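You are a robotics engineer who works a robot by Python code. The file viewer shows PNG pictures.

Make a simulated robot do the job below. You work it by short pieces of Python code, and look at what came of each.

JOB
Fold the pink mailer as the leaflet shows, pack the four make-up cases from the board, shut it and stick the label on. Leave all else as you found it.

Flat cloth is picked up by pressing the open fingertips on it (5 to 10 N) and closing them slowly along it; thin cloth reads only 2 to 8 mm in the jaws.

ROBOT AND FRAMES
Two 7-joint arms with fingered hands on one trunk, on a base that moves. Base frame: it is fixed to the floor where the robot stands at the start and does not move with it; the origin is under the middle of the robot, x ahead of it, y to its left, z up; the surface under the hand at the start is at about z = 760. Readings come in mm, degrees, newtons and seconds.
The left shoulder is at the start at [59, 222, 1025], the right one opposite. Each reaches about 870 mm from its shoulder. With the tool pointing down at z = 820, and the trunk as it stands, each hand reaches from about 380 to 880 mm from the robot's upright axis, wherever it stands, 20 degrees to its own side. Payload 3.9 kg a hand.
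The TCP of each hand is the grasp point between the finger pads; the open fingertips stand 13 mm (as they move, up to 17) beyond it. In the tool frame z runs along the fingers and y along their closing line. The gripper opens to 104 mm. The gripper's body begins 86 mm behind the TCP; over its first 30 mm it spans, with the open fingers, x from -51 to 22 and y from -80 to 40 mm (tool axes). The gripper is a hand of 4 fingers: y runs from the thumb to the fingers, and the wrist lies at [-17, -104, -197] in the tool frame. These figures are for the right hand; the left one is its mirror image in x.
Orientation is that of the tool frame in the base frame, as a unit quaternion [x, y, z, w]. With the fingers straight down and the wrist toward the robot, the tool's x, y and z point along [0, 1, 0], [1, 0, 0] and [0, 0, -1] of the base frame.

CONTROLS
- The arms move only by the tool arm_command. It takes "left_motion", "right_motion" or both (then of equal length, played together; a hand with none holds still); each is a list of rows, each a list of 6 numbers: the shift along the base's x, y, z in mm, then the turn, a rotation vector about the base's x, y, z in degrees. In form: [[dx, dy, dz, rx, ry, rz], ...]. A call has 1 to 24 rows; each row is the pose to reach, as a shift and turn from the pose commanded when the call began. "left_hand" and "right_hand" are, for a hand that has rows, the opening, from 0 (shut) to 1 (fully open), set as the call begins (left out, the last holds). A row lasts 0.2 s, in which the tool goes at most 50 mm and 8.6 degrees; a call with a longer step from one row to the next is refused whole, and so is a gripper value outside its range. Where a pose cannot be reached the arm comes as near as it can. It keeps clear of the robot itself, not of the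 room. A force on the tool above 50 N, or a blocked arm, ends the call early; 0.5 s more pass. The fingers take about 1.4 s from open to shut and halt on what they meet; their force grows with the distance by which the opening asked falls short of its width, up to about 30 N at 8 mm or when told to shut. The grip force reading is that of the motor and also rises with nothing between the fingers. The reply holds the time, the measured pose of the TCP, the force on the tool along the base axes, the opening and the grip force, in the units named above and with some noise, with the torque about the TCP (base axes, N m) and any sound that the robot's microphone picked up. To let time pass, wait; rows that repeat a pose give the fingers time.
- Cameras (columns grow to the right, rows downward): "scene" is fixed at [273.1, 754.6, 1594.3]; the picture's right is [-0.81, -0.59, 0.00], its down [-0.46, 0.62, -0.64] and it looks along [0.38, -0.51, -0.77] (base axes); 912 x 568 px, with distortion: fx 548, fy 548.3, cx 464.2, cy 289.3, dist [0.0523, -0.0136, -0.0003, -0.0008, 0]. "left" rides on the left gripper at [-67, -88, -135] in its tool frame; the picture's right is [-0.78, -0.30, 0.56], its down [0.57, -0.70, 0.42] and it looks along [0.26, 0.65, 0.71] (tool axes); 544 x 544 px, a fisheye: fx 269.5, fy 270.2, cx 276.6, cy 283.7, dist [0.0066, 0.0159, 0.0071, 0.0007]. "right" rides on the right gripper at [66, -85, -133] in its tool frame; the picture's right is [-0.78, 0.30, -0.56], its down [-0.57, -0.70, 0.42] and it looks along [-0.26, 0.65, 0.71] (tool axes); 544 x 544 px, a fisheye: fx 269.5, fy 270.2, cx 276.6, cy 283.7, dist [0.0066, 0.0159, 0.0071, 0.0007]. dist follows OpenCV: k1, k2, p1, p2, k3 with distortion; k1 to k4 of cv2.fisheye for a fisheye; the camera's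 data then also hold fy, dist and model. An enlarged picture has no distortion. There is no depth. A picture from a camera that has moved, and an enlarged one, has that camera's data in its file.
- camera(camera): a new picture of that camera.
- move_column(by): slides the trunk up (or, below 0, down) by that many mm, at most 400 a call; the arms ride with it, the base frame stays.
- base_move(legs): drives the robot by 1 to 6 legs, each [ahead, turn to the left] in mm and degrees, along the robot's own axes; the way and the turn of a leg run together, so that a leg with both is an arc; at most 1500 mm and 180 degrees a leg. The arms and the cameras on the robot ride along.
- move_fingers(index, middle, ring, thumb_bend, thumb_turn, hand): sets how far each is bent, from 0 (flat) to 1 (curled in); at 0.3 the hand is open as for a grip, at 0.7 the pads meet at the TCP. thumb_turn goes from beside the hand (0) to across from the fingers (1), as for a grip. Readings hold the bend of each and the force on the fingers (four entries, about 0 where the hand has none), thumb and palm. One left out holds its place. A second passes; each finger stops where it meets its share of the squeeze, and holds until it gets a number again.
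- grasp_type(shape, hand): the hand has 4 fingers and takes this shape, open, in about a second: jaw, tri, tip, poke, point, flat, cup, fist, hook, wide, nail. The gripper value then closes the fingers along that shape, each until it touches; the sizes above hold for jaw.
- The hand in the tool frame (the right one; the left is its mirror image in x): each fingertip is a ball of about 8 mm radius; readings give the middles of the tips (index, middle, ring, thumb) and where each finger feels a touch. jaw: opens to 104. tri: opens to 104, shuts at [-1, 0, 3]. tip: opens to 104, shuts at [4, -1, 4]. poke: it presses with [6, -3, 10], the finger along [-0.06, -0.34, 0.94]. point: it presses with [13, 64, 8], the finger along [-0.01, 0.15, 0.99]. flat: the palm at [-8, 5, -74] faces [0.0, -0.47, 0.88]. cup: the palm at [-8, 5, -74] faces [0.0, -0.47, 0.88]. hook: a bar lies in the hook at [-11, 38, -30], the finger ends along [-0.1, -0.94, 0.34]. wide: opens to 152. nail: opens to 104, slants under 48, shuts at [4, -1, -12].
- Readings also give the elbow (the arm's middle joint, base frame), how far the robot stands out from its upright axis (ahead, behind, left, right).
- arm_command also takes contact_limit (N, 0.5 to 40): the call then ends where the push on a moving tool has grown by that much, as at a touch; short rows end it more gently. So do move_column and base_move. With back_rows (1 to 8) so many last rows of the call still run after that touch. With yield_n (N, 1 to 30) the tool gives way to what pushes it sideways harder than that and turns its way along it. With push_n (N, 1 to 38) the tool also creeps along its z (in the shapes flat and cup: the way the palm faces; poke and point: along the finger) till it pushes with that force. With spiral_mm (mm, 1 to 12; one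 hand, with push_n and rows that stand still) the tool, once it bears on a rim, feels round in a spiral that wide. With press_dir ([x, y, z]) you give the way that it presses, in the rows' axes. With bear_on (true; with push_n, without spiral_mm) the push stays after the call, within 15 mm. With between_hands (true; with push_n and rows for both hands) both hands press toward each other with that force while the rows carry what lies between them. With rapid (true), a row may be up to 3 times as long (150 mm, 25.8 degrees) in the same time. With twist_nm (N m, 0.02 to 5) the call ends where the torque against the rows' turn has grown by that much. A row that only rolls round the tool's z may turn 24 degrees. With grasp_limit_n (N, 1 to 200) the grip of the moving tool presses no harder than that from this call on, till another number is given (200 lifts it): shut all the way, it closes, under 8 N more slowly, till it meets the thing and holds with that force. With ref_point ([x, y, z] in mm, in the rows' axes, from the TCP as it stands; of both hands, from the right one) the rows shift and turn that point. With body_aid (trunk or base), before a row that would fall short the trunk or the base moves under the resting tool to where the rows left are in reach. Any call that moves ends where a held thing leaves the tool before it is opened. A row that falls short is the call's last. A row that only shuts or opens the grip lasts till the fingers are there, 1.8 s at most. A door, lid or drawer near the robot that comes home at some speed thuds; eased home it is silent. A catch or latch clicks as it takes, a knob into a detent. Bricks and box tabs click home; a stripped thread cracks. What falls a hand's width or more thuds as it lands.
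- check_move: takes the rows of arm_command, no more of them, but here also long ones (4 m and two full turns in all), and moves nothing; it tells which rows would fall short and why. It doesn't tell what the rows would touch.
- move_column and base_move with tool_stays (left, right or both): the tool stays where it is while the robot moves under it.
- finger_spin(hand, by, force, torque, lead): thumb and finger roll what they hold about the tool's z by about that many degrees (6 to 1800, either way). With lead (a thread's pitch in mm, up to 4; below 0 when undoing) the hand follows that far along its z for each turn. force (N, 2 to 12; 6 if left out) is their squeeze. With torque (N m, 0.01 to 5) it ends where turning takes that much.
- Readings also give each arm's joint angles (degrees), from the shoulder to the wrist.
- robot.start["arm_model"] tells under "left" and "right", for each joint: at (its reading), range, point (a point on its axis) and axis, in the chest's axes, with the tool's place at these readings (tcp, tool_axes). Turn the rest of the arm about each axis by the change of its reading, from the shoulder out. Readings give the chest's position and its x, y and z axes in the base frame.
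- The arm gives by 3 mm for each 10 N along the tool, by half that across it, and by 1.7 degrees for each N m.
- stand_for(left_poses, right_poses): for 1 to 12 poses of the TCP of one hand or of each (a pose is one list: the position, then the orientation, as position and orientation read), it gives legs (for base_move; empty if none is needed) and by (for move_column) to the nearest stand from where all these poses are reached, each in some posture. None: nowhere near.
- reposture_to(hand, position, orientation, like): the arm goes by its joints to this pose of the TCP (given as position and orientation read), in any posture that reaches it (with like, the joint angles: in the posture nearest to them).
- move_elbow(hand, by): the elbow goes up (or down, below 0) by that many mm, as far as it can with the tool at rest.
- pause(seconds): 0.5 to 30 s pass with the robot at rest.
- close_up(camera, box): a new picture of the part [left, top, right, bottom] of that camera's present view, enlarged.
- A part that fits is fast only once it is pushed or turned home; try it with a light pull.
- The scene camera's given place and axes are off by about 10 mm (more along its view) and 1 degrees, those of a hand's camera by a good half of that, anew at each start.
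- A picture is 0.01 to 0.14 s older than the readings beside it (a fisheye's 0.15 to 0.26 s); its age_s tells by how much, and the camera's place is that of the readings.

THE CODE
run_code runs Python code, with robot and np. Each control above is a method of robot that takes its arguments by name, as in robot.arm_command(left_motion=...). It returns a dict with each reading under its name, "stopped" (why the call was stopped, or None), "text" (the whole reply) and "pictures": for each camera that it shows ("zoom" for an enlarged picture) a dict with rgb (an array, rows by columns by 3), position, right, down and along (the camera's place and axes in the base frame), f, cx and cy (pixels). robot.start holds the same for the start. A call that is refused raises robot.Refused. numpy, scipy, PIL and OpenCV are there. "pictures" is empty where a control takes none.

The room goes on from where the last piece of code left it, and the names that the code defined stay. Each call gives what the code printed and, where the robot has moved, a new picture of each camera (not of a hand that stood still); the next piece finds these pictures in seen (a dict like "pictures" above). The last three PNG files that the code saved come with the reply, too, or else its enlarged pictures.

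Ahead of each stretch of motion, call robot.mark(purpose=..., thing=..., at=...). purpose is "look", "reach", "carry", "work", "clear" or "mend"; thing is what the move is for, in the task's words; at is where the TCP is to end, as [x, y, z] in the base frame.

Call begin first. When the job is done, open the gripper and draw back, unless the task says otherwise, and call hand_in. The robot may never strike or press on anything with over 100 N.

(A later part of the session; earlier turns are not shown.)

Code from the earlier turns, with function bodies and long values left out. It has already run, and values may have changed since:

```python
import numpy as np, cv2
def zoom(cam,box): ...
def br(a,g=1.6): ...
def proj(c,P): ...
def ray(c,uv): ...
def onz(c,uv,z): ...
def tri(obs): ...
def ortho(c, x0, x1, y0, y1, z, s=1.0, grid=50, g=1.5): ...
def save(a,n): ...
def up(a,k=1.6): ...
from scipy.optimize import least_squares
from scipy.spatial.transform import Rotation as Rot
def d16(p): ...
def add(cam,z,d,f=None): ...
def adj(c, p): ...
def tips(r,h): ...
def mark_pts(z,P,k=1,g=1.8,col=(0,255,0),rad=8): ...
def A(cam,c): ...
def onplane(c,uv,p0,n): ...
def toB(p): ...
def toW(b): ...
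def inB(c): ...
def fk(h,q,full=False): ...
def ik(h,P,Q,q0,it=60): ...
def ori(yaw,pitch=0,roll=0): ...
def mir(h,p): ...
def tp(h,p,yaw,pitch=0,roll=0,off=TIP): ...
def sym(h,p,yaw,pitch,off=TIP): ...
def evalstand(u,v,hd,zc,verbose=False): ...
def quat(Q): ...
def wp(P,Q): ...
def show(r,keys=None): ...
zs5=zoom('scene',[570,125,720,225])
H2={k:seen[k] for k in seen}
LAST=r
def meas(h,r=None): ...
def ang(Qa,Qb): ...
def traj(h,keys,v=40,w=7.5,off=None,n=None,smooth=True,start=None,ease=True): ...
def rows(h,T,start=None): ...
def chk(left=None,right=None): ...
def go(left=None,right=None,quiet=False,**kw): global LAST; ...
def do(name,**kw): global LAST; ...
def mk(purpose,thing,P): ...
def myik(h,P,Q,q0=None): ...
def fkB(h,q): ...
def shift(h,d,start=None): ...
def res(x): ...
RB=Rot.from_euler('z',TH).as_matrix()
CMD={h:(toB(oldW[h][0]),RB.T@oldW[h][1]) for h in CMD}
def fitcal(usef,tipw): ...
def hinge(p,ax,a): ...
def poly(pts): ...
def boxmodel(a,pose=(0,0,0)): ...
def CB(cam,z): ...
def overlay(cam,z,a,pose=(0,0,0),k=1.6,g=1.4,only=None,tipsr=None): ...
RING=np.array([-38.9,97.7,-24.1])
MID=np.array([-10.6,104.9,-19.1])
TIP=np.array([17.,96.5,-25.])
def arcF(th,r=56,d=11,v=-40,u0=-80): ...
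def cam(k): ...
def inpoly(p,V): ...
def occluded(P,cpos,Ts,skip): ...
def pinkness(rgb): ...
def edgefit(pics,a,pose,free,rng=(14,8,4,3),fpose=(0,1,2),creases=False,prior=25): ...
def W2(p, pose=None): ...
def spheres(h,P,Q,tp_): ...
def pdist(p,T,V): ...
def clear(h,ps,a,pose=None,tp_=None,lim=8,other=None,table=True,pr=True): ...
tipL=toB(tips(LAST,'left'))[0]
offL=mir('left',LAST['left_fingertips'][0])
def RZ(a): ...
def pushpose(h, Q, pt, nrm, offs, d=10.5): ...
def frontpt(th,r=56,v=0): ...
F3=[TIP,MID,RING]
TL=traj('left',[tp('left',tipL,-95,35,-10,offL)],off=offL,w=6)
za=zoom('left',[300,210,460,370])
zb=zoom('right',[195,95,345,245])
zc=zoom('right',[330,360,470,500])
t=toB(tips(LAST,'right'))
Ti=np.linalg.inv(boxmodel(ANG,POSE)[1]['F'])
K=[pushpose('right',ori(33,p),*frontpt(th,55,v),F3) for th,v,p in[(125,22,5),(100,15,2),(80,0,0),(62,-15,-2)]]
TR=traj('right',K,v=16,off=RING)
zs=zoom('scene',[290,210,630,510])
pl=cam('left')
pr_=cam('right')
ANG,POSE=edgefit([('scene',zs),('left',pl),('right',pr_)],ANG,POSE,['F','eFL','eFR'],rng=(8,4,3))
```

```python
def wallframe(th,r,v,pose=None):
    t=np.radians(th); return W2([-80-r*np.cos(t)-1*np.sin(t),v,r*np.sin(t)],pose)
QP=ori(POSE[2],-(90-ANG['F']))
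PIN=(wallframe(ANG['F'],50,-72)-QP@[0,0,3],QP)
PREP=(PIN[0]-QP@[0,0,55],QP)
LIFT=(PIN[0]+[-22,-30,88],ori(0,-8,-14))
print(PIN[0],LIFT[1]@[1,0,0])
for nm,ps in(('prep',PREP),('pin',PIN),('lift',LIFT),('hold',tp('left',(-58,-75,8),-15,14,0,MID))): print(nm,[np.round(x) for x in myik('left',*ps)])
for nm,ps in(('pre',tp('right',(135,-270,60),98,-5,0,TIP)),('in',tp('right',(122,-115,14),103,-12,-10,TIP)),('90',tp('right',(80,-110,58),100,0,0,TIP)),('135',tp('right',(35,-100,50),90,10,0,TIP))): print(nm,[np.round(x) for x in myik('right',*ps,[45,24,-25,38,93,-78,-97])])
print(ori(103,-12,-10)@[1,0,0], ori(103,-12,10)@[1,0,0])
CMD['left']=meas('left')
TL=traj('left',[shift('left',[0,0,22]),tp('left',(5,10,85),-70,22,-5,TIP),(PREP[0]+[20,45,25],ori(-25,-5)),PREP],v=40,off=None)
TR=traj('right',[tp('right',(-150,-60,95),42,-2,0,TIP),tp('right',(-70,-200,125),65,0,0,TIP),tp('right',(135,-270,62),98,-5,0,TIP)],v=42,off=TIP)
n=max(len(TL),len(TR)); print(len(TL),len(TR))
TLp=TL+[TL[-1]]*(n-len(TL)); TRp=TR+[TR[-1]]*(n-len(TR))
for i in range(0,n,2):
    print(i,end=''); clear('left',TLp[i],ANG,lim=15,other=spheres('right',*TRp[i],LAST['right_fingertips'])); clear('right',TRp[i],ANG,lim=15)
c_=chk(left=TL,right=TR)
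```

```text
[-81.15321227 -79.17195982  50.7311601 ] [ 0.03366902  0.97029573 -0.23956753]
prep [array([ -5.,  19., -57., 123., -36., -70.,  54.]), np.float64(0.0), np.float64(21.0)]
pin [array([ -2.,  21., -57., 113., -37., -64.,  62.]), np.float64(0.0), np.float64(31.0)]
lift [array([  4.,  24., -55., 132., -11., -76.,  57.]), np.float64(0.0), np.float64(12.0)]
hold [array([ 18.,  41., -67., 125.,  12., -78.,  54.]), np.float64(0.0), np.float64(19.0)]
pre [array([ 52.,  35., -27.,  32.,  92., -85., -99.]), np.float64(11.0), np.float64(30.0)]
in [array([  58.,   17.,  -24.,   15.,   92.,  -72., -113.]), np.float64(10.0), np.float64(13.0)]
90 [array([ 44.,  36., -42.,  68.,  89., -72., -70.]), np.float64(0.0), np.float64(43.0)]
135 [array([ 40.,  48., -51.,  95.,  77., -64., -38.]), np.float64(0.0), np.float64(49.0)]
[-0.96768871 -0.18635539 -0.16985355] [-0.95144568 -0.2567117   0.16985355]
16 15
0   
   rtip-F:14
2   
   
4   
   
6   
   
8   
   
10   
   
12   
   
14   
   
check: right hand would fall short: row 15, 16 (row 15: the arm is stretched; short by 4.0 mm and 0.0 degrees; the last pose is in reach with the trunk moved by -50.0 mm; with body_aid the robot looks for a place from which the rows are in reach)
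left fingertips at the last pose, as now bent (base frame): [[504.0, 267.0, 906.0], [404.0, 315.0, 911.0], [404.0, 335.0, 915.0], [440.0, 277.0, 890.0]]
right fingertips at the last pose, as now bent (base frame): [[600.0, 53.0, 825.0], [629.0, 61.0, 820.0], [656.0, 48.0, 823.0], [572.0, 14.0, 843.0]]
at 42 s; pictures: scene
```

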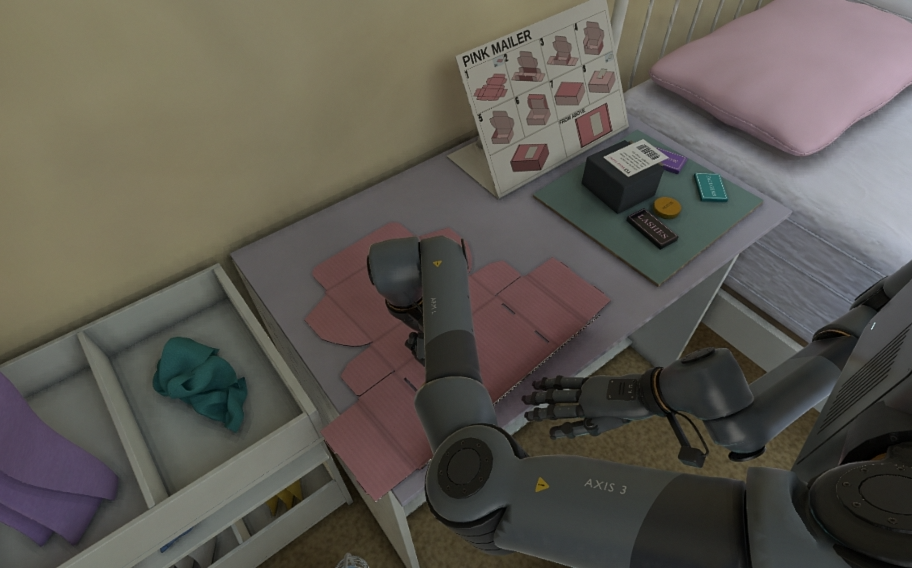

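```python
TR=traj('right',[tp('right',(-150,-60,95),42,-2,0,TIP),tp('right',(-70,-200,125),62,0,0,TIP),tp('right',(105,-315,75),84,-5,8,TIP)],v=42,off=TIP)
c_=robot.check_move(right_motion=rows('right',TR)); print(c_['text'][:200])
mk('reach','front wall of the pink mailer',PREP[0])
r=go(left=TL,right=TR)
r=do('grasp_type',shape='tri',hand='left'); print(r['left_fingertips'])
zs=zoom('scene',[290,210,630,510]); pl=cam('left'); pr_=cam('right')
ANG,POSE=edgefit([('scene',zs),('left',pl),('right',pr_)],ANG,POSE,['F','eFL','eFR'],rng=(8,4,3))
save(overlay('left',pl,ANG,POSE,tipsr=LAST),'a.png')
```

```text
every row is in reach
right fingertips at the last pose, as now bent (base frame): [[560.0, 17.0, 838.0], [589.0, 18.0, 829.0], [612.0, -1.0, 828.0], [526.0, -15.0, 859.0]]
OFF left 11.0 3.4
left tcpB [-99.8 -74.6  94.1] idx [-11.8 -87.3 139.7] F [0.6 0.8 0.5] w 50.7 ff [0.1, 0.0, 0.1, 0.1, 0.0, 0.0] q [6, 28, -63, 125, -27, -78, 64]
right tcpB [ 107.8 -410.3   39.1] idx [ 103.6 -316.1   74.2] F [ 0.1  0.4 -0.8] w 96.1 ff [0.0, 0.1, 0.0, 0.1, 0.0, 0.0] q [57, 62, -76, 54, 141, -67, -89]
t 49.3 stopped None chest [1.7, 329.6, 1207.3] ["left joints allow a turn about the tool's z of: [320.0, -60.0]", "right joints allow a turn about the tool's z of: [50.0, -20.0]"]
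[[-13.4, 61.0, 2.1], [11.0, 52.1, 3.9], [29.6, -7.5, -54.7], [-0.6, -55.6, 3.7]]
fit n 843 med 0.3 pose [12.2 -1.5  2.4] {'F': (np.float64(72.8), 0.1), 'eFL': (np.float64(-0.5), 0.3), 'eFR': (np.float64(1.8), 0.3)}
at 51 s; pictures: scene, right, left, a.png
```

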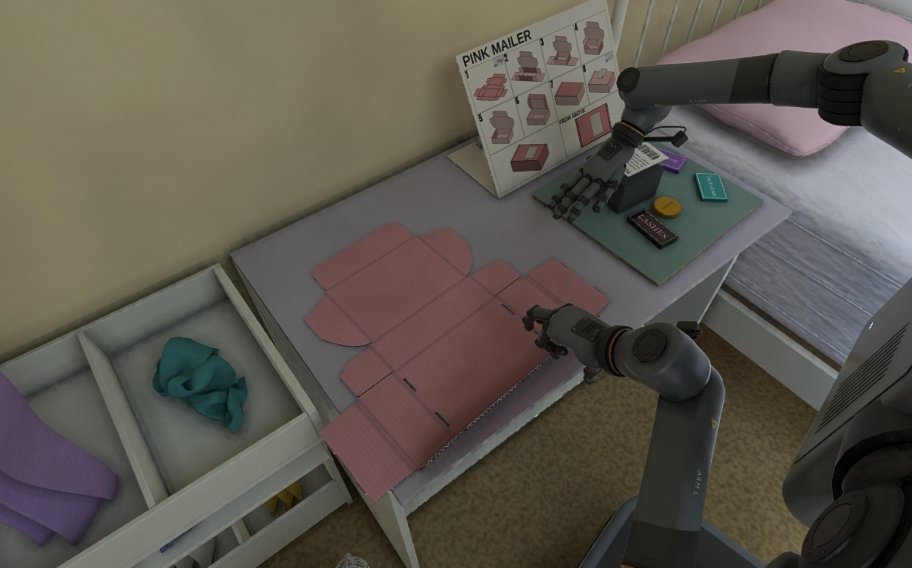

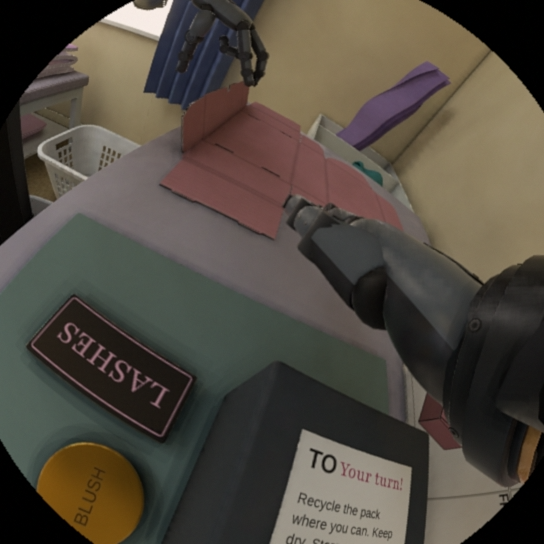

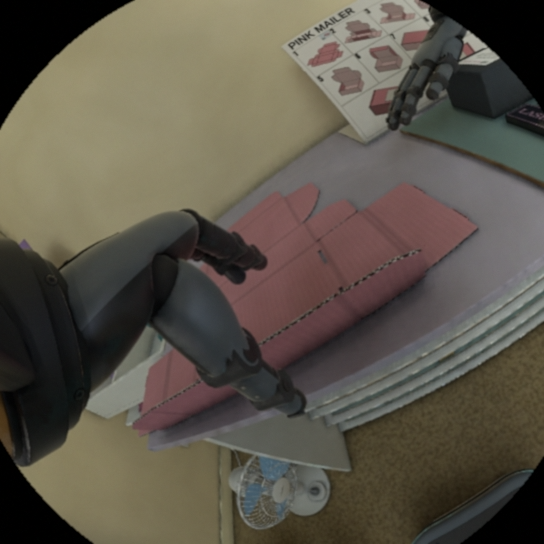

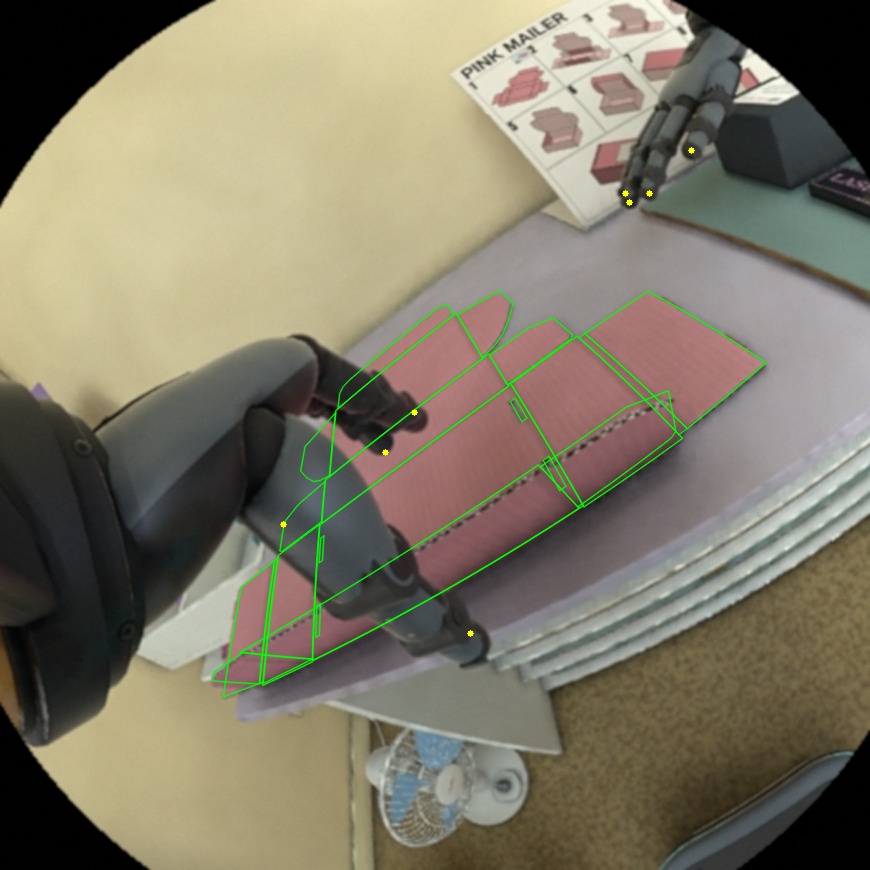

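```python
def sync(*hs):
    for h in hs or('left','right'): CMD[h]=meas(h)
sync()
QP=ori(POSE[2],-(90-ANG['F'])); PIN=(wallframe(ANG['F'],50,-72)-QP@[0,0,3]+[-1,0,0],QP)
TL=traj('left',[PIN],v=12)
mk('reach','front wall of the pink mailer',PIN[0])
r=go(left=TL,left_hand=0.35,quiet=True)
r=go(left=[PIN],left_hand=0.0,grasp_limit_n=18); print(r['left_fingertips'],r['left_finger_force'])
pl=cam('left'); save(overlay('left',pl,ANG,POSE,tipsr=LAST),'a.png')
```

```text
left tcpB [-81.3 -77.6  52.1] idx [-75.4 -84.   49.5] F [ 0.  -0.9  0.9] w 0.0 ff [7.5, 6.5, 0.0, 0.1, 14.2, 0.0] q [5, 28, -64, 115, -34, -68, 71]
right tcpB [ 107.8 -410.3   38.8] idx [ 103.5 -316.1   73.9] F [ 0.6 -1.4 -0.1] w 96.1 ff [0.0, 0.0, 0.1, 0.1, 0.0, 0.0] q [57, 62, -76, 54, 141, -67, -89]
t 54.2 stopped None chest [1.8, 329.5, 1207.2] ["left joints allow a turn about the tool's z of: [100.0, -60.0]"]
[[-6.6, 4.6, 4.1], [10.7, 5.8, 2.9], [29.9, -6.9, -55.9], [0.0, -9.2, 2.2]] 17.9
at 54 s; pictures: scene, left, a.png
```

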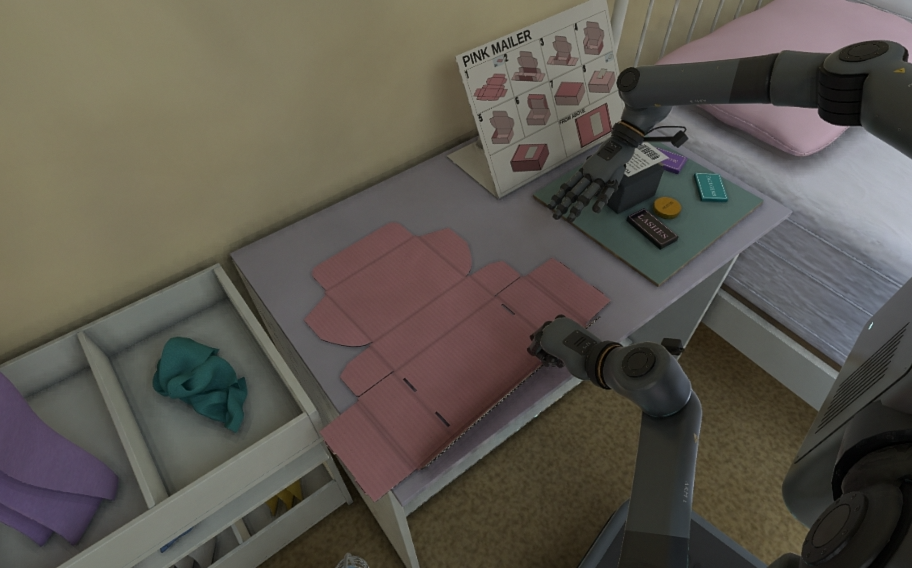

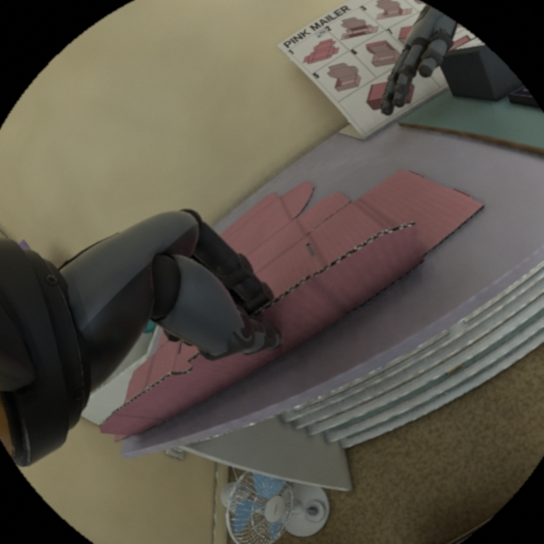

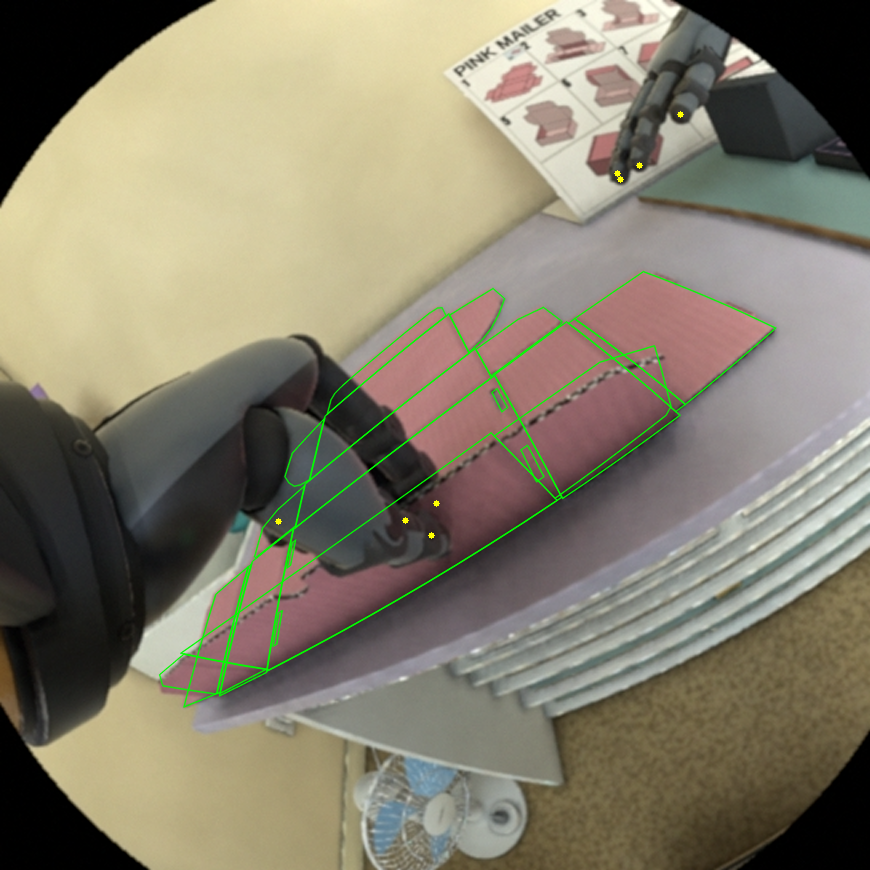

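```python
LIFT=(PIN[0]+[-14,-8,85],ori(-9,-10,-14))
TL=traj('left',[(PIN[0]+[-5,-3,25],ori(-2,-15,-4)),LIFT],v=10); chk(left=TL)
mk('work','pink mailer',LIFT[0])
r=go(left=TL+[TL[-1]]); print(r['left_fingertips'])
zs=zoom('scene',[290,190,650,510]); pl=cam('left'); pr_=cam('right'); save(br(zs['rgb']),'a.png')
```

```text
check: every row is in reach
left fingertips at the last pose, as now bent (base frame): [[424.0, 280.0, 898.0], [432.0, 296.0, 895.0], [425.0, 334.0, 945.0], [414.0, 292.0, 896.0]]
left tcpB [-95.6 -85.1 137.7] idx [-90.8 -94.  136.3] F [ 0.3  0.6 -0.8] w 0.0 ff [10.2, 6.7, 0.0, 0.0, 17.1, 0.0] q [9, 39, -54, 135, 1, -66, 58]
right tcpB [ 108.4 -409.5   38.9] idx [ 104.1 -315.4   74. ] F [0.5 0.2 0.6] w 96.1 ff [0.0, 0.0, 0.1, 0.1, 0.0, 0.0] q [57, 62, -76, 55, 141, -67, -89]
t 56.6 stopped None chest [1.9, 328.3, 1207.3] ["left joints allow a turn about the tool's z of: [330.0, -70.0]"]
[[-7.2, 5.8, 4.3], [11.3, 3.9, 3.0], [29.7, -3.8, -63.7], [0.0, -9.2, 2.2]]
at 57 s; pictures: scene, left, a.png
```

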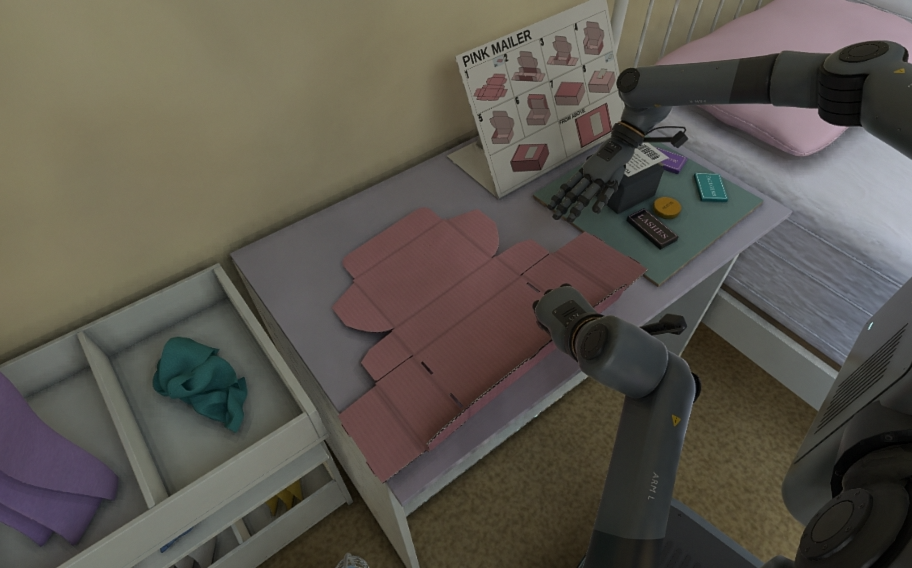

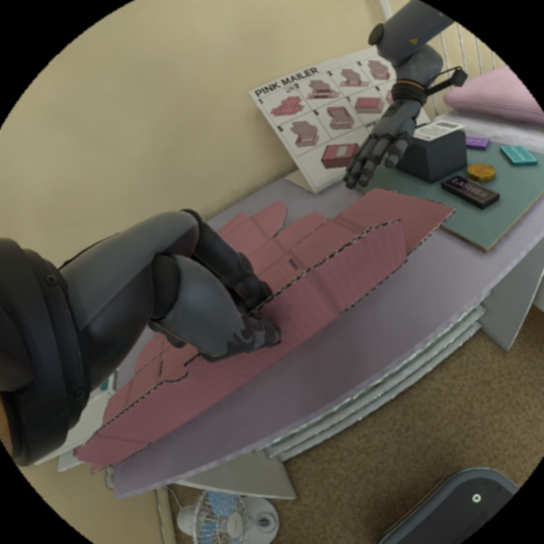

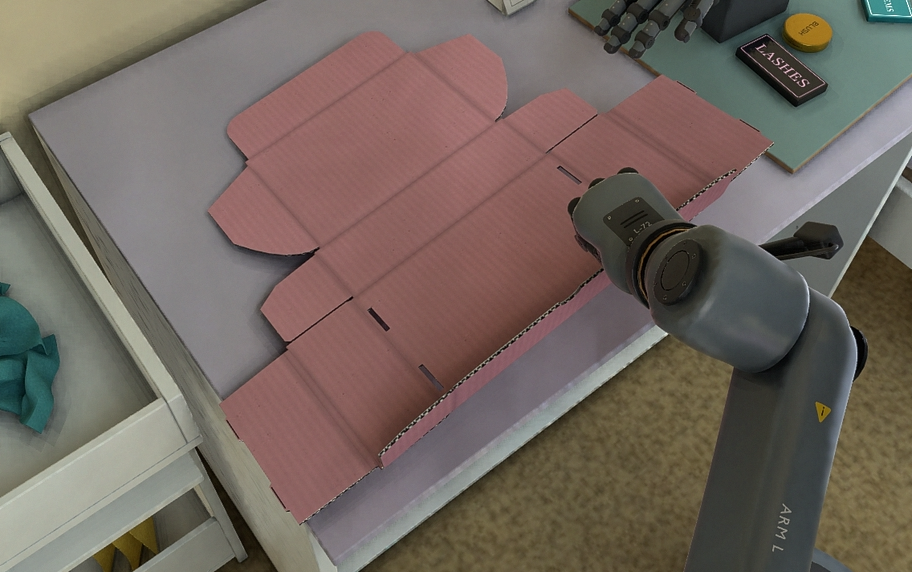

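```python
def ptfit(obs,a,pose,free,fpose=(0,1,2),prior=30):
    a=dict(a); pose=list(pose)
    def unpack(x):
        b=dict(a); p=list(pose)
        for i,k in enumerate(fpose): p[k]=x[i]
        for i,k in enumerate(free): b[k]=x[len(fpose)+i]
        return b,p
    x0=np.array([pose[k] for k in fpose]+[a.get(k,0) for k in free],float)
    O=[(CB(cn,z),d) for cn,z,d in obs]
    def rs(x):
        b,p=unpack(x); M,_=boxmodel(b,p); r=[]
        for c,d in O:
            for (n,i),uv in d.items(): r+=list((proj(c,M[n][i])[0]-uv)*np.linalg.norm(M[n][i]-c['position'])/c['f'])
        return np.r_[r,(x-x0)/prior]
    s=least_squares(rs,x0,loss='soft_l1',f_scale=2); b,p=unpack(s.x)
    print('pt',np.round(p,1),{k:round(float(b[k]),1) for k in free},'res',np.abs(s.fun[:-len(x0)]).max().round(1))
    return {k:float(v) for k,v in b.items()},[float(v) for v in p]
fr=['F','B','lid','T','oL','oR']
a_,p_=ptfit([('scene',zs,{('iR',2):(663,75),('iR',1):(773,145),('iL',2):(219,403),('iL',1):(303,523),('dR',5):(472,37),('dR',4):(501,60),('dL',5):(208,211),('dL',4):(234,243),('lid',2):(245,161),('lid',1):(413,53),('eBL',3):(261,310),('eBR',3):(568,91),('base',2):(352,297),('base',3):(547,153)}),
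 ('left',pl,{('iR',1):(454,211),('iR',2):(371,190),('eFR',3):(400,221)})],ANG,[0,-10,-7,55,12,-8],fr,fpose=range(6))
AL,PL=edgefit([('scene',zs),('left',pl),('right',pr_)],a_,p_,fr+['eBR','dR','iL','iR'],fpose=range(6),rng=(8,4,3))
save(overlay('right',pr_,AL,PL),'a.png'); save(overlay('scene',zs,AL,PL,k=1),'b.png')
M,_=boxmodel(AL,PL)
for k in('base','B','lid','eBR','dR','iR','T'): print(k,M[k].round(0).tolist())
```

```text
pt [ -5.7 -28.8  -3.4  57.7   9.7  -7.6] {'F': 70.5, 'B': -0.5, 'lid': 4.8, 'T': -0.0, 'oL': -1.5, 'oR': 1.3} res 7.3
fit n 897 med 0.43 pose [ -6.3 -27.6  -3.3  58.3   9.7  -8.2] {'F': (np.float64(71.5), 0.2), 'B': (np.float64(2.9), 0.3), 'lid': (np.float64(1.1), 0.3), 'T': (np.float64(-0.4), 0.4), 'oL': (np.float64(0.6), 0.3), 'oR': (np.float64(1.4), 0.3), 'eBR': (np.float64(1.0), 0.3), 'dR': (np.float64(1.5), 0.5), 'iL': (np.float64(-0.4), 0.5), 'iR': (np.float64(0.2), 0.6)}
base [[-89.0, -145.0, 89.0], [-81.0, 99.0, 54.0], [76.0, 90.0, 27.0], [68.0, -154.0, 62.0]]
B [[69.0, -151.0, 62.0], [141.0, -154.0, 53.0], [149.0, 83.0, 19.0], [76.0, 87.0, 28.0]]
lid [[142.0, -147.0, 52.0], [296.0, -154.0, 36.0], [304.0, 68.0, 5.0], [149.0, 76.0, 20.0]]
eBR [[72.0, -151.0, 61.0], [69.0, -221.0, 73.0], [73.0, -225.0, 73.0], [120.0, -227.0, 67.0], [134.0, -203.0, 62.0], [138.0, -154.0, 53.0]]
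dR [[144.0, -147.0, 52.0], [149.0, -165.0, 54.0], [158.0, -179.0, 55.0], [179.0, -196.0, 56.0], [207.0, -213.0, 56.0], [264.0, -216.0, 50.0], [289.0, -154.0, 37.0]]
iR [[-88.0, -224.0, 102.0], [-87.0, -295.0, 113.0], [58.0, -303.0, 88.0], [63.0, -233.0, 76.0]]
T [[296.0, -150.0, 36.0], [343.0, -152.0, 31.0], [357.0, -147.0, 28.0], [364.0, -133.0, 26.0], [369.0, 41.0, 1.0], [364.0, 55.0, -0.0], [350.0, 62.0, 0.0], [303.0, 64.0, 5.0]]
at 57 s; pictures: a.png, b.png
```

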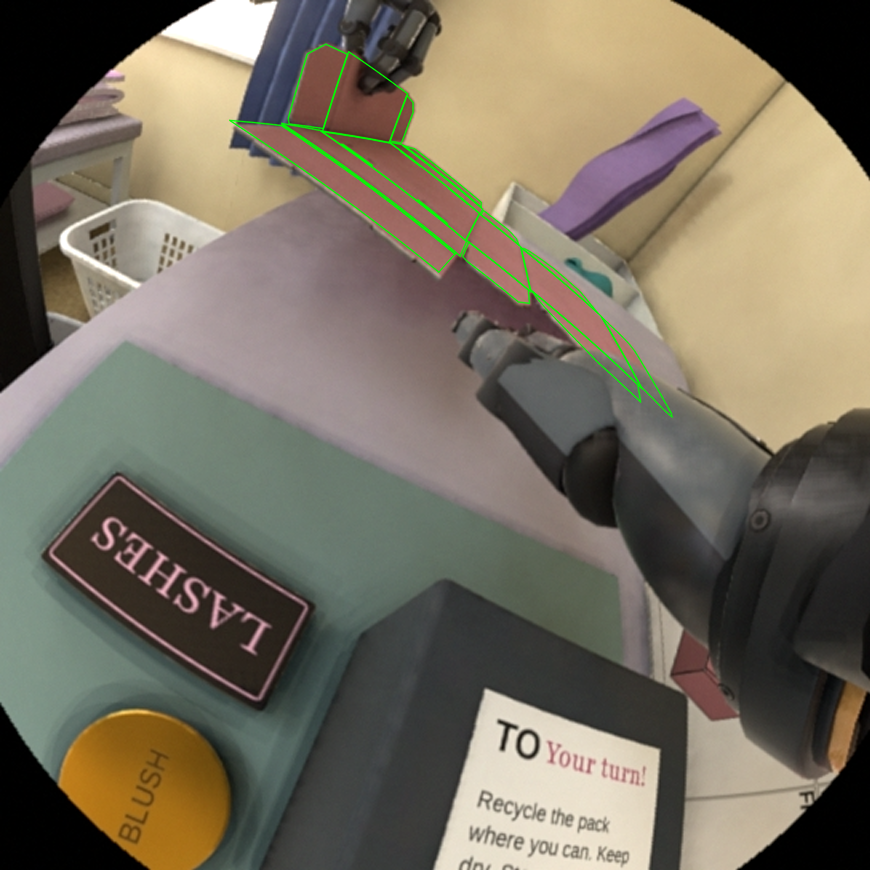

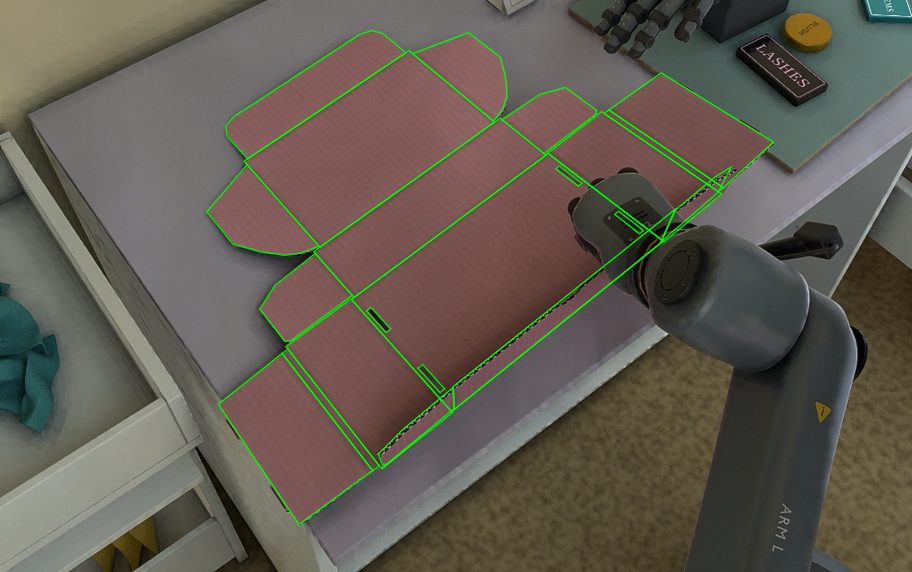

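```python
KI=[tp('right',(118,-262,28),88,-13,8,TIP),tp('right',(122,-200,17),89,-16,8,TIP),tp('right',(124,-128,16),90,-16,8,TIP)]
TR=traj('right',KI,v=20,off=TIP)
for ps in TR[::2]+[TR[-1]]:
    clear('right',ps,AL,PL,lim=12)
print([(n,p.round(0)) for n,p,_ in spheres('right',*KI[0],LAST['right_fingertips']) if n in('cam','wrist','ring','th0','th10','mtip','rtip')])
c_=chk(right=TR)
```

```text
rtip-table:4 mtip-table:6 rdp-table:10
   rtip-table:1 mtip-table:3 rdp-table:6 mdp-table:9 itip-table:10
   rtip-table:0 mtip-table:3 ipp-eBR:4 rdp-table:5 imcp-eBR:7 mdp-table:8 itip-table:9
   imcp-eBR:-6 rmcp-dR:-2 ipp-eBR:-2 rtip-table:0 mpp-dR:1 mtip-table:2 rpp-dR:4 rdp-table:5 ipip-B:6
   imcp-eBR:-6 rmcp-dR:-2 ipp-eBR:-2 rtip-table:0 mpp-dR:1 mtip-table:2 rpp-dR:4 rdp-table:5 ipip-B:6
[('mtip', array([ 146., -251.,   20.])), ('rtip', array([ 174., -261.,   18.])), ('th0', array([ 139., -394.,   57.])), ('th10', array([  96., -306.,   43.])), ('ring', array([ 161., -435.,   93.])), ('wrist', array([ 166., -485.,  135.])), ('wrist', array([ 170., -517.,  161.])), ('cam', array([  80., -479.,  115.]))]
check: right hand would fall short: row 4, 5, 6, 7, 8, 9, 10, 11, 12, 13 (row 4: the arm is stretched; short by 7.0 mm and 1.0 degrees; the last pose is in reach with the trunk moved by -50.0 mm; with body_aid the robot looks for a place from which the rows are in reach)
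right fingertips at the last pose, as now bent (base frame): [[625.0, 194.0, 779.0], [654.0, 200.0, 772.0], [680.0, 184.0, 770.0], [594.0, 155.0, 792.0]]
at 57 s; pictures: scene
```

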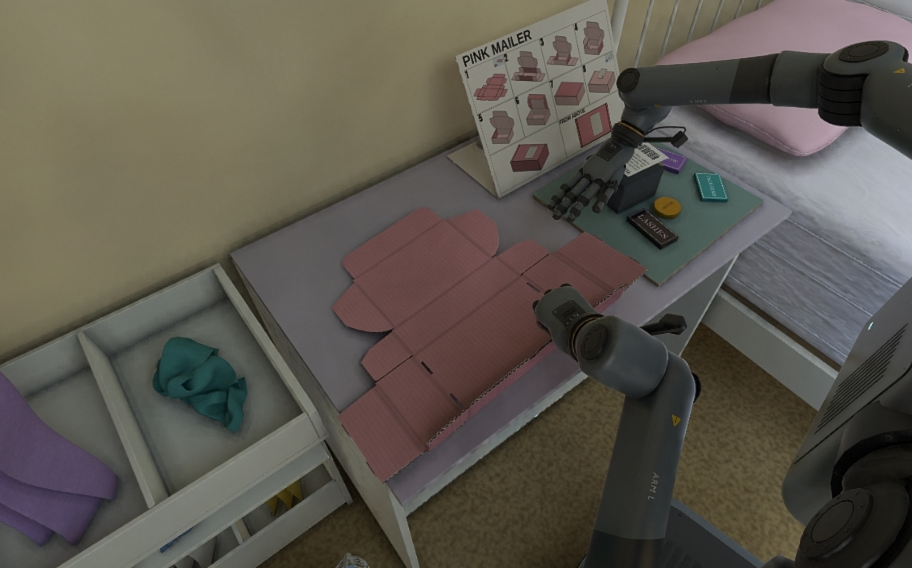

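```python
def myik2(h,ps,dz=0,q0=None):
    Rc=RB.T@np.array(LAST['chest axes']).T; pc=toB(LAST['chest position'])+[0,0,dz]
    q,e,m=ik(h,(ps[0]-pc)@Rc,Rc.T@ps[1],q0 if q0 is not None else LAST[h+'_joint angles'],60); return '%s e%.0f m%.0f'%(q.round(0).astype(int).tolist(),e,m)
# dispenser corners from two views
dsp=[tri([(CB('scene',zs5),a),(CB('right',H2['right']),b)]) for a,b in []]
cs=CB('scene',zs5)
for uv in[(342,352),(128,183),(345,88),(565,250)]: print('disp top',onz(cs,uv,81).round(0))
for uv in[(305,505),(98,330),(515,400)]: print('disp foot',onz(cs,uv,4).round(0))
def boxd(p,lo,hi): return np.linalg.norm(np.maximum(np.maximum(np.array(lo)-p,p-np.array(hi)),0))
def dispclear(h,ps,tp_=None): return min((round(boxd(p,[72,-615,0],[208,-458,86])-r_),n) for n,p,r_ in spheres(h,*ps,tp_ if tp_ is not None else LAST[h+'_fingertips']))
KI=[tp('right',(112,-262,48),84,-5,6,TIP),tp('right',(118,-212,21),85,-9,5,TIP),tp('right',(120,-170,17),86,-14,5,TIP),tp('right',(120,-122,16),88,-17,5,TIP)]
for ps in KI: print(dispclear('right',ps),myik2('right',ps,0),myik2('right',ps,-50)); clear('right',ps,AL,PL,lim=10)
print(dispclear('right',CMD['right']))
print(myik2('left',CMD['left'],-50),myik2('left',tp('left',(-45,-80,8),-12,20,0,MID),-50))
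```

```text
disp top [  94. -462.   81.]
disp top [ 207. -475.   81.]
disp top [ 193. -581.   81.]
disp top [  78. -568.   81.]
disp foot [  94. -467.    4.]
disp foot [ 211. -481.    4.]
disp foot [  80. -574.    4.]
(19, 'ring') [36, 47, -31, 60, 100, -74, -75] e0 m41 [36, 53, -32, 69, 103, -75, -69] e0 m40
   
(8, 'wrist') [38, 36, -28, 51, 96, -73, -81] e0 m42 [37, 43, -30, 63, 100, -73, -73] e0 m42
   mtip-table:7 rtip-table:8
(14, 'wrist') [42, 28, -24, 40, 94, -74, -87] e0 m38 [38, 36, -27, 57, 98, -73, -76] e0 m42
   ipp-eBR:3 rtip-table:4 mtip-table:4 rdp-table:9 itip-table:10
(31, 'wrist') [52, 19, -17, 21, 90, -75, -97] e1 m19 [42, 29, -26, 51, 97, -73, -79] e0 m42
   imcp-eBR:-6 palm-eBR:-3 ipp-eBR:-1 rmcp-dR:-0 mmcp-eBR:2 rpp-dR:2 mpp-dR:3 rtip-table:3 ipip-B:4
(19, 'th0')
[7, 29, -47, 140, 3, -77, 47] e0 m4 [43, 47, -76, 131, 35, -83, 71] e0 m13
at 57 s; pictures: none, as the robot has not moved
```

```python
def drawsph(cn,z,h,g=2.0,k=1):
    c=CB(cn,z); im=br(z['rgb'],g).copy()
    if k!=1: im=up(im,k)
    for n,p,r_ in spheres(h,*meas(h),LAST[h+'_fingertips']):
        d=np.linalg.norm(p-c['position']); ax=(p-c['position'])/d; e1=np.cross(ax,[0,0,1.]); e1/=np.linalg.norm(e1); e2=np.cross(ax,e1)
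        t=np.linspace(0,2*np.pi,30); uv=(proj(c,p+r_*(np.outer(np.cos(t),e1)+np.outer(np.sin(t),e2)))+.5)*k-.5
        if np.abs(uv).max()<5000: cv2.polylines(im,[uv.round().astype(np.int32)],False,(0,255,0),1,cv2.LINE_AA)
    return im
za=zoom('scene',[540,50,720,230]); zb=zoom('left',[330,10,490,200])
save(drawsph('scene',za,'right'),'a.png'); save(drawsph('left',zb,'right',g=1.5,k=1.5),'b.png')
```

```text
at 57 s; pictures: a.png, b.png
```

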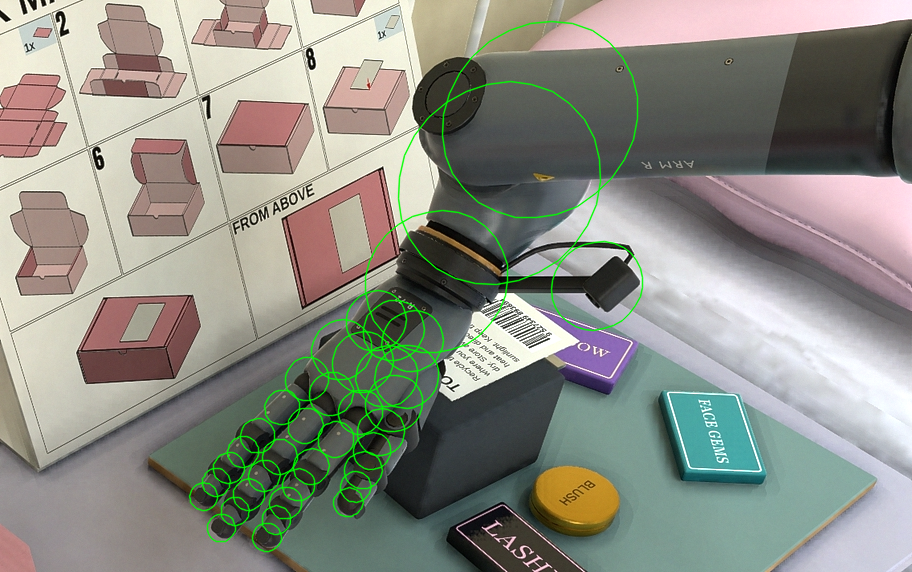

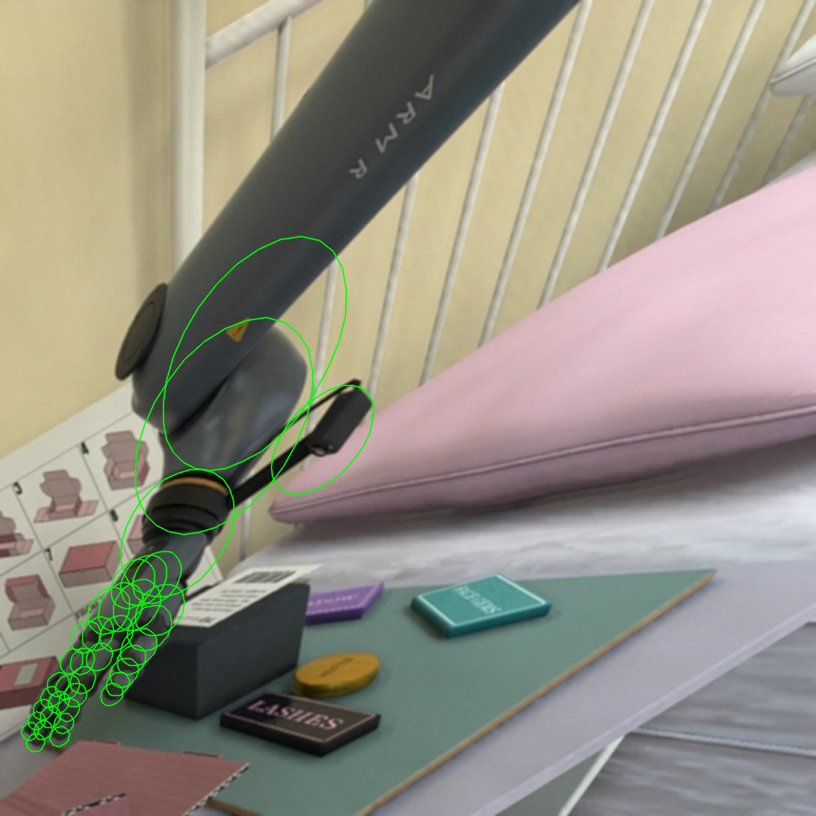

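```python
mk('reach','back wall of the pink mailer',KI[-1][0])
r=do('move_column',by=-48,tool_stays='both'); show(r); sync()
KI=[tp('right',(112,-262,50),84,-4,6,TIP),tp('right',(118,-212,22),85,-7,5,TIP),tp('right',(120,-170,17),86,-13,5,TIP),tp('right',(120,-120,16),88,-17,5,TIP)]
TR=traj('right',KI,v=20,off=TIP); c_=robot.check_move(right_motion=rows('right',TR)); print(c_['text'][:200])
if 'every row' in c_['text']:
    r=go(right=TR); print(toB(tips(r,'right')).round(1))
```

```text
left tcpB [-95.6 -85.  137.4] idx [-90.8 -93.9 136. ] F [-0.   0.4  0.4] w 0.0 ff [10.8, 6.3, 0.0, 0.0, 17.1, 0.1] q [14, 39, -52, 140, 6, -73, 58]
right tcpB [ 109.2 -409.2   39.4] idx [ 104.8 -315.    74.3] F [0.5 1.5 0.9] w 96.1 ff [0.0, 0.0, 0.0, 0.0, 0.1, 0.0] q [60, 68, -76, 63, 142, -67, -84]
t 58.0 stopped None chest [0.9, 329.7, 1161.5] []
every row is in reach
right fingertips at the last pose, as now bent (base frame): [[622.0, 202.0, 777.0], [651.0, 206.0, 772.0], [676.0, 190.0, 771.0], [588.0, 165.0, 789.0]]
left tcpB [-95.7 -84.2 136.8] idx [-90.9 -93.1 135.4] F [-0.2 -0.  -0.1] w 0.0 ff [11.5, 5.0, 0.1, 0.0, 16.3, 0.0] q [14, 39, -52, 140, 6, -73, 58]
right tcpB [ 131.7 -205.5  -39.1] idx [ 119.6 -120.6   13.5] F [-0.3 -0.5  1. ] w 96.1 ff [0.0, 0.1, 0.0, 0.1, 0.0, 0.0] q [57, 39, -68, 45, 139, -60, -90]
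t 61.1 stopped None chest [1.1, 329.7, 1161.2] ["right joints allow a turn about the tool's z of: [70.0, -10.0]"]
[[ 119.6 -120.6   13.5]
 [ 148.4 -109.4    8.6]
 [ 176.3 -119.9    7.5]
 [  96.6 -165.2   25.5]]
at 61 s; pictures: scene, right
```

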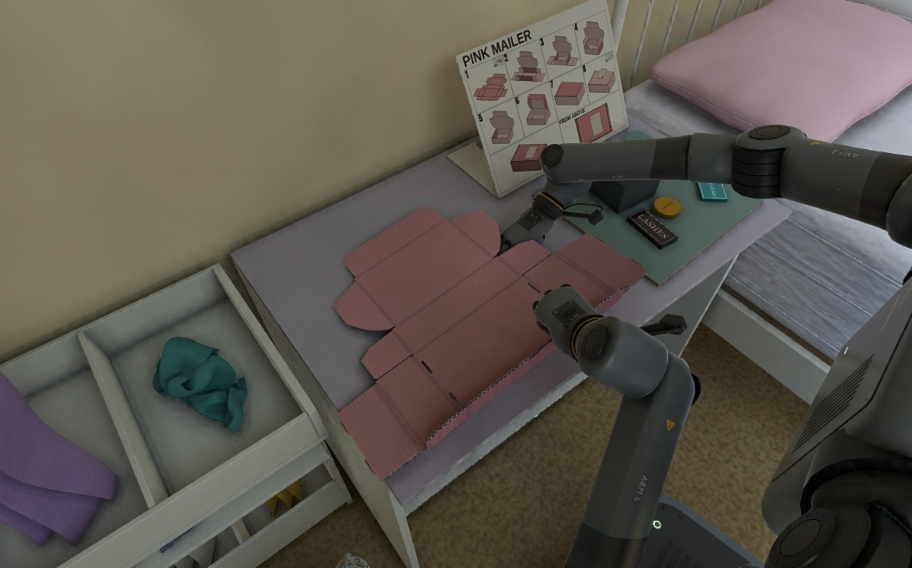

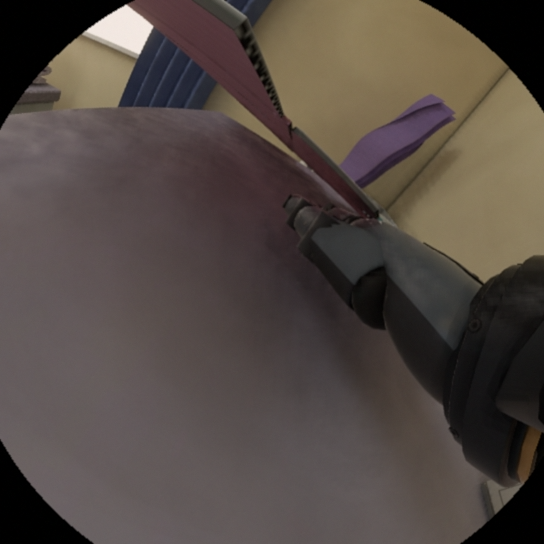

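```python
DOWN=(np.array([-102,-92,51.]),ori(-6,-22,-2))
TL=traj('left',[DOWN],v=11); c_=robot.check_move(left_motion=rows('left',TL)); print(c_['text'][:100])
mk('work','pink mailer',DOWN[0])
r=go(left=TL+[TL[-1]])
zs=zoom('scene',[290,190,650,510]); pl=cam('left'); pr_=cam('right'); save(br(zs['rgb']),'a.png')
```

```text
every row is in reach
left fingertips at the last pose, as now bent (base frame): [[418.0, 275.0, 81
left tcpB [-101.7  -92.7   50.1] idx [ -96.7 -100.5   48.7] F [-1.   0.3  1. ] w 0.0 ff [11.0, 6.2, 0.0, 0.0, 16.8, 0.0] q [5, 35, -66, 125, -34, -63, 69]
right tcpB [ 131.9 -204.6  -39.6] idx [ 119.8 -119.7   13. ] F [ 0.8  0.3 -0.9] w 96.1 ff [0.0, 0.0, 0.0, 0.0, 0.0, 0.9] q [57, 39, -68, 45, 139, -60, -90]
t 63.2 stopped None chest [1.5, 329.1, 1160.7] ["left joints allow a turn about the tool's z of: [120.0, -70.0]"]
at 63 s; pictures: scene, left, a.png
```

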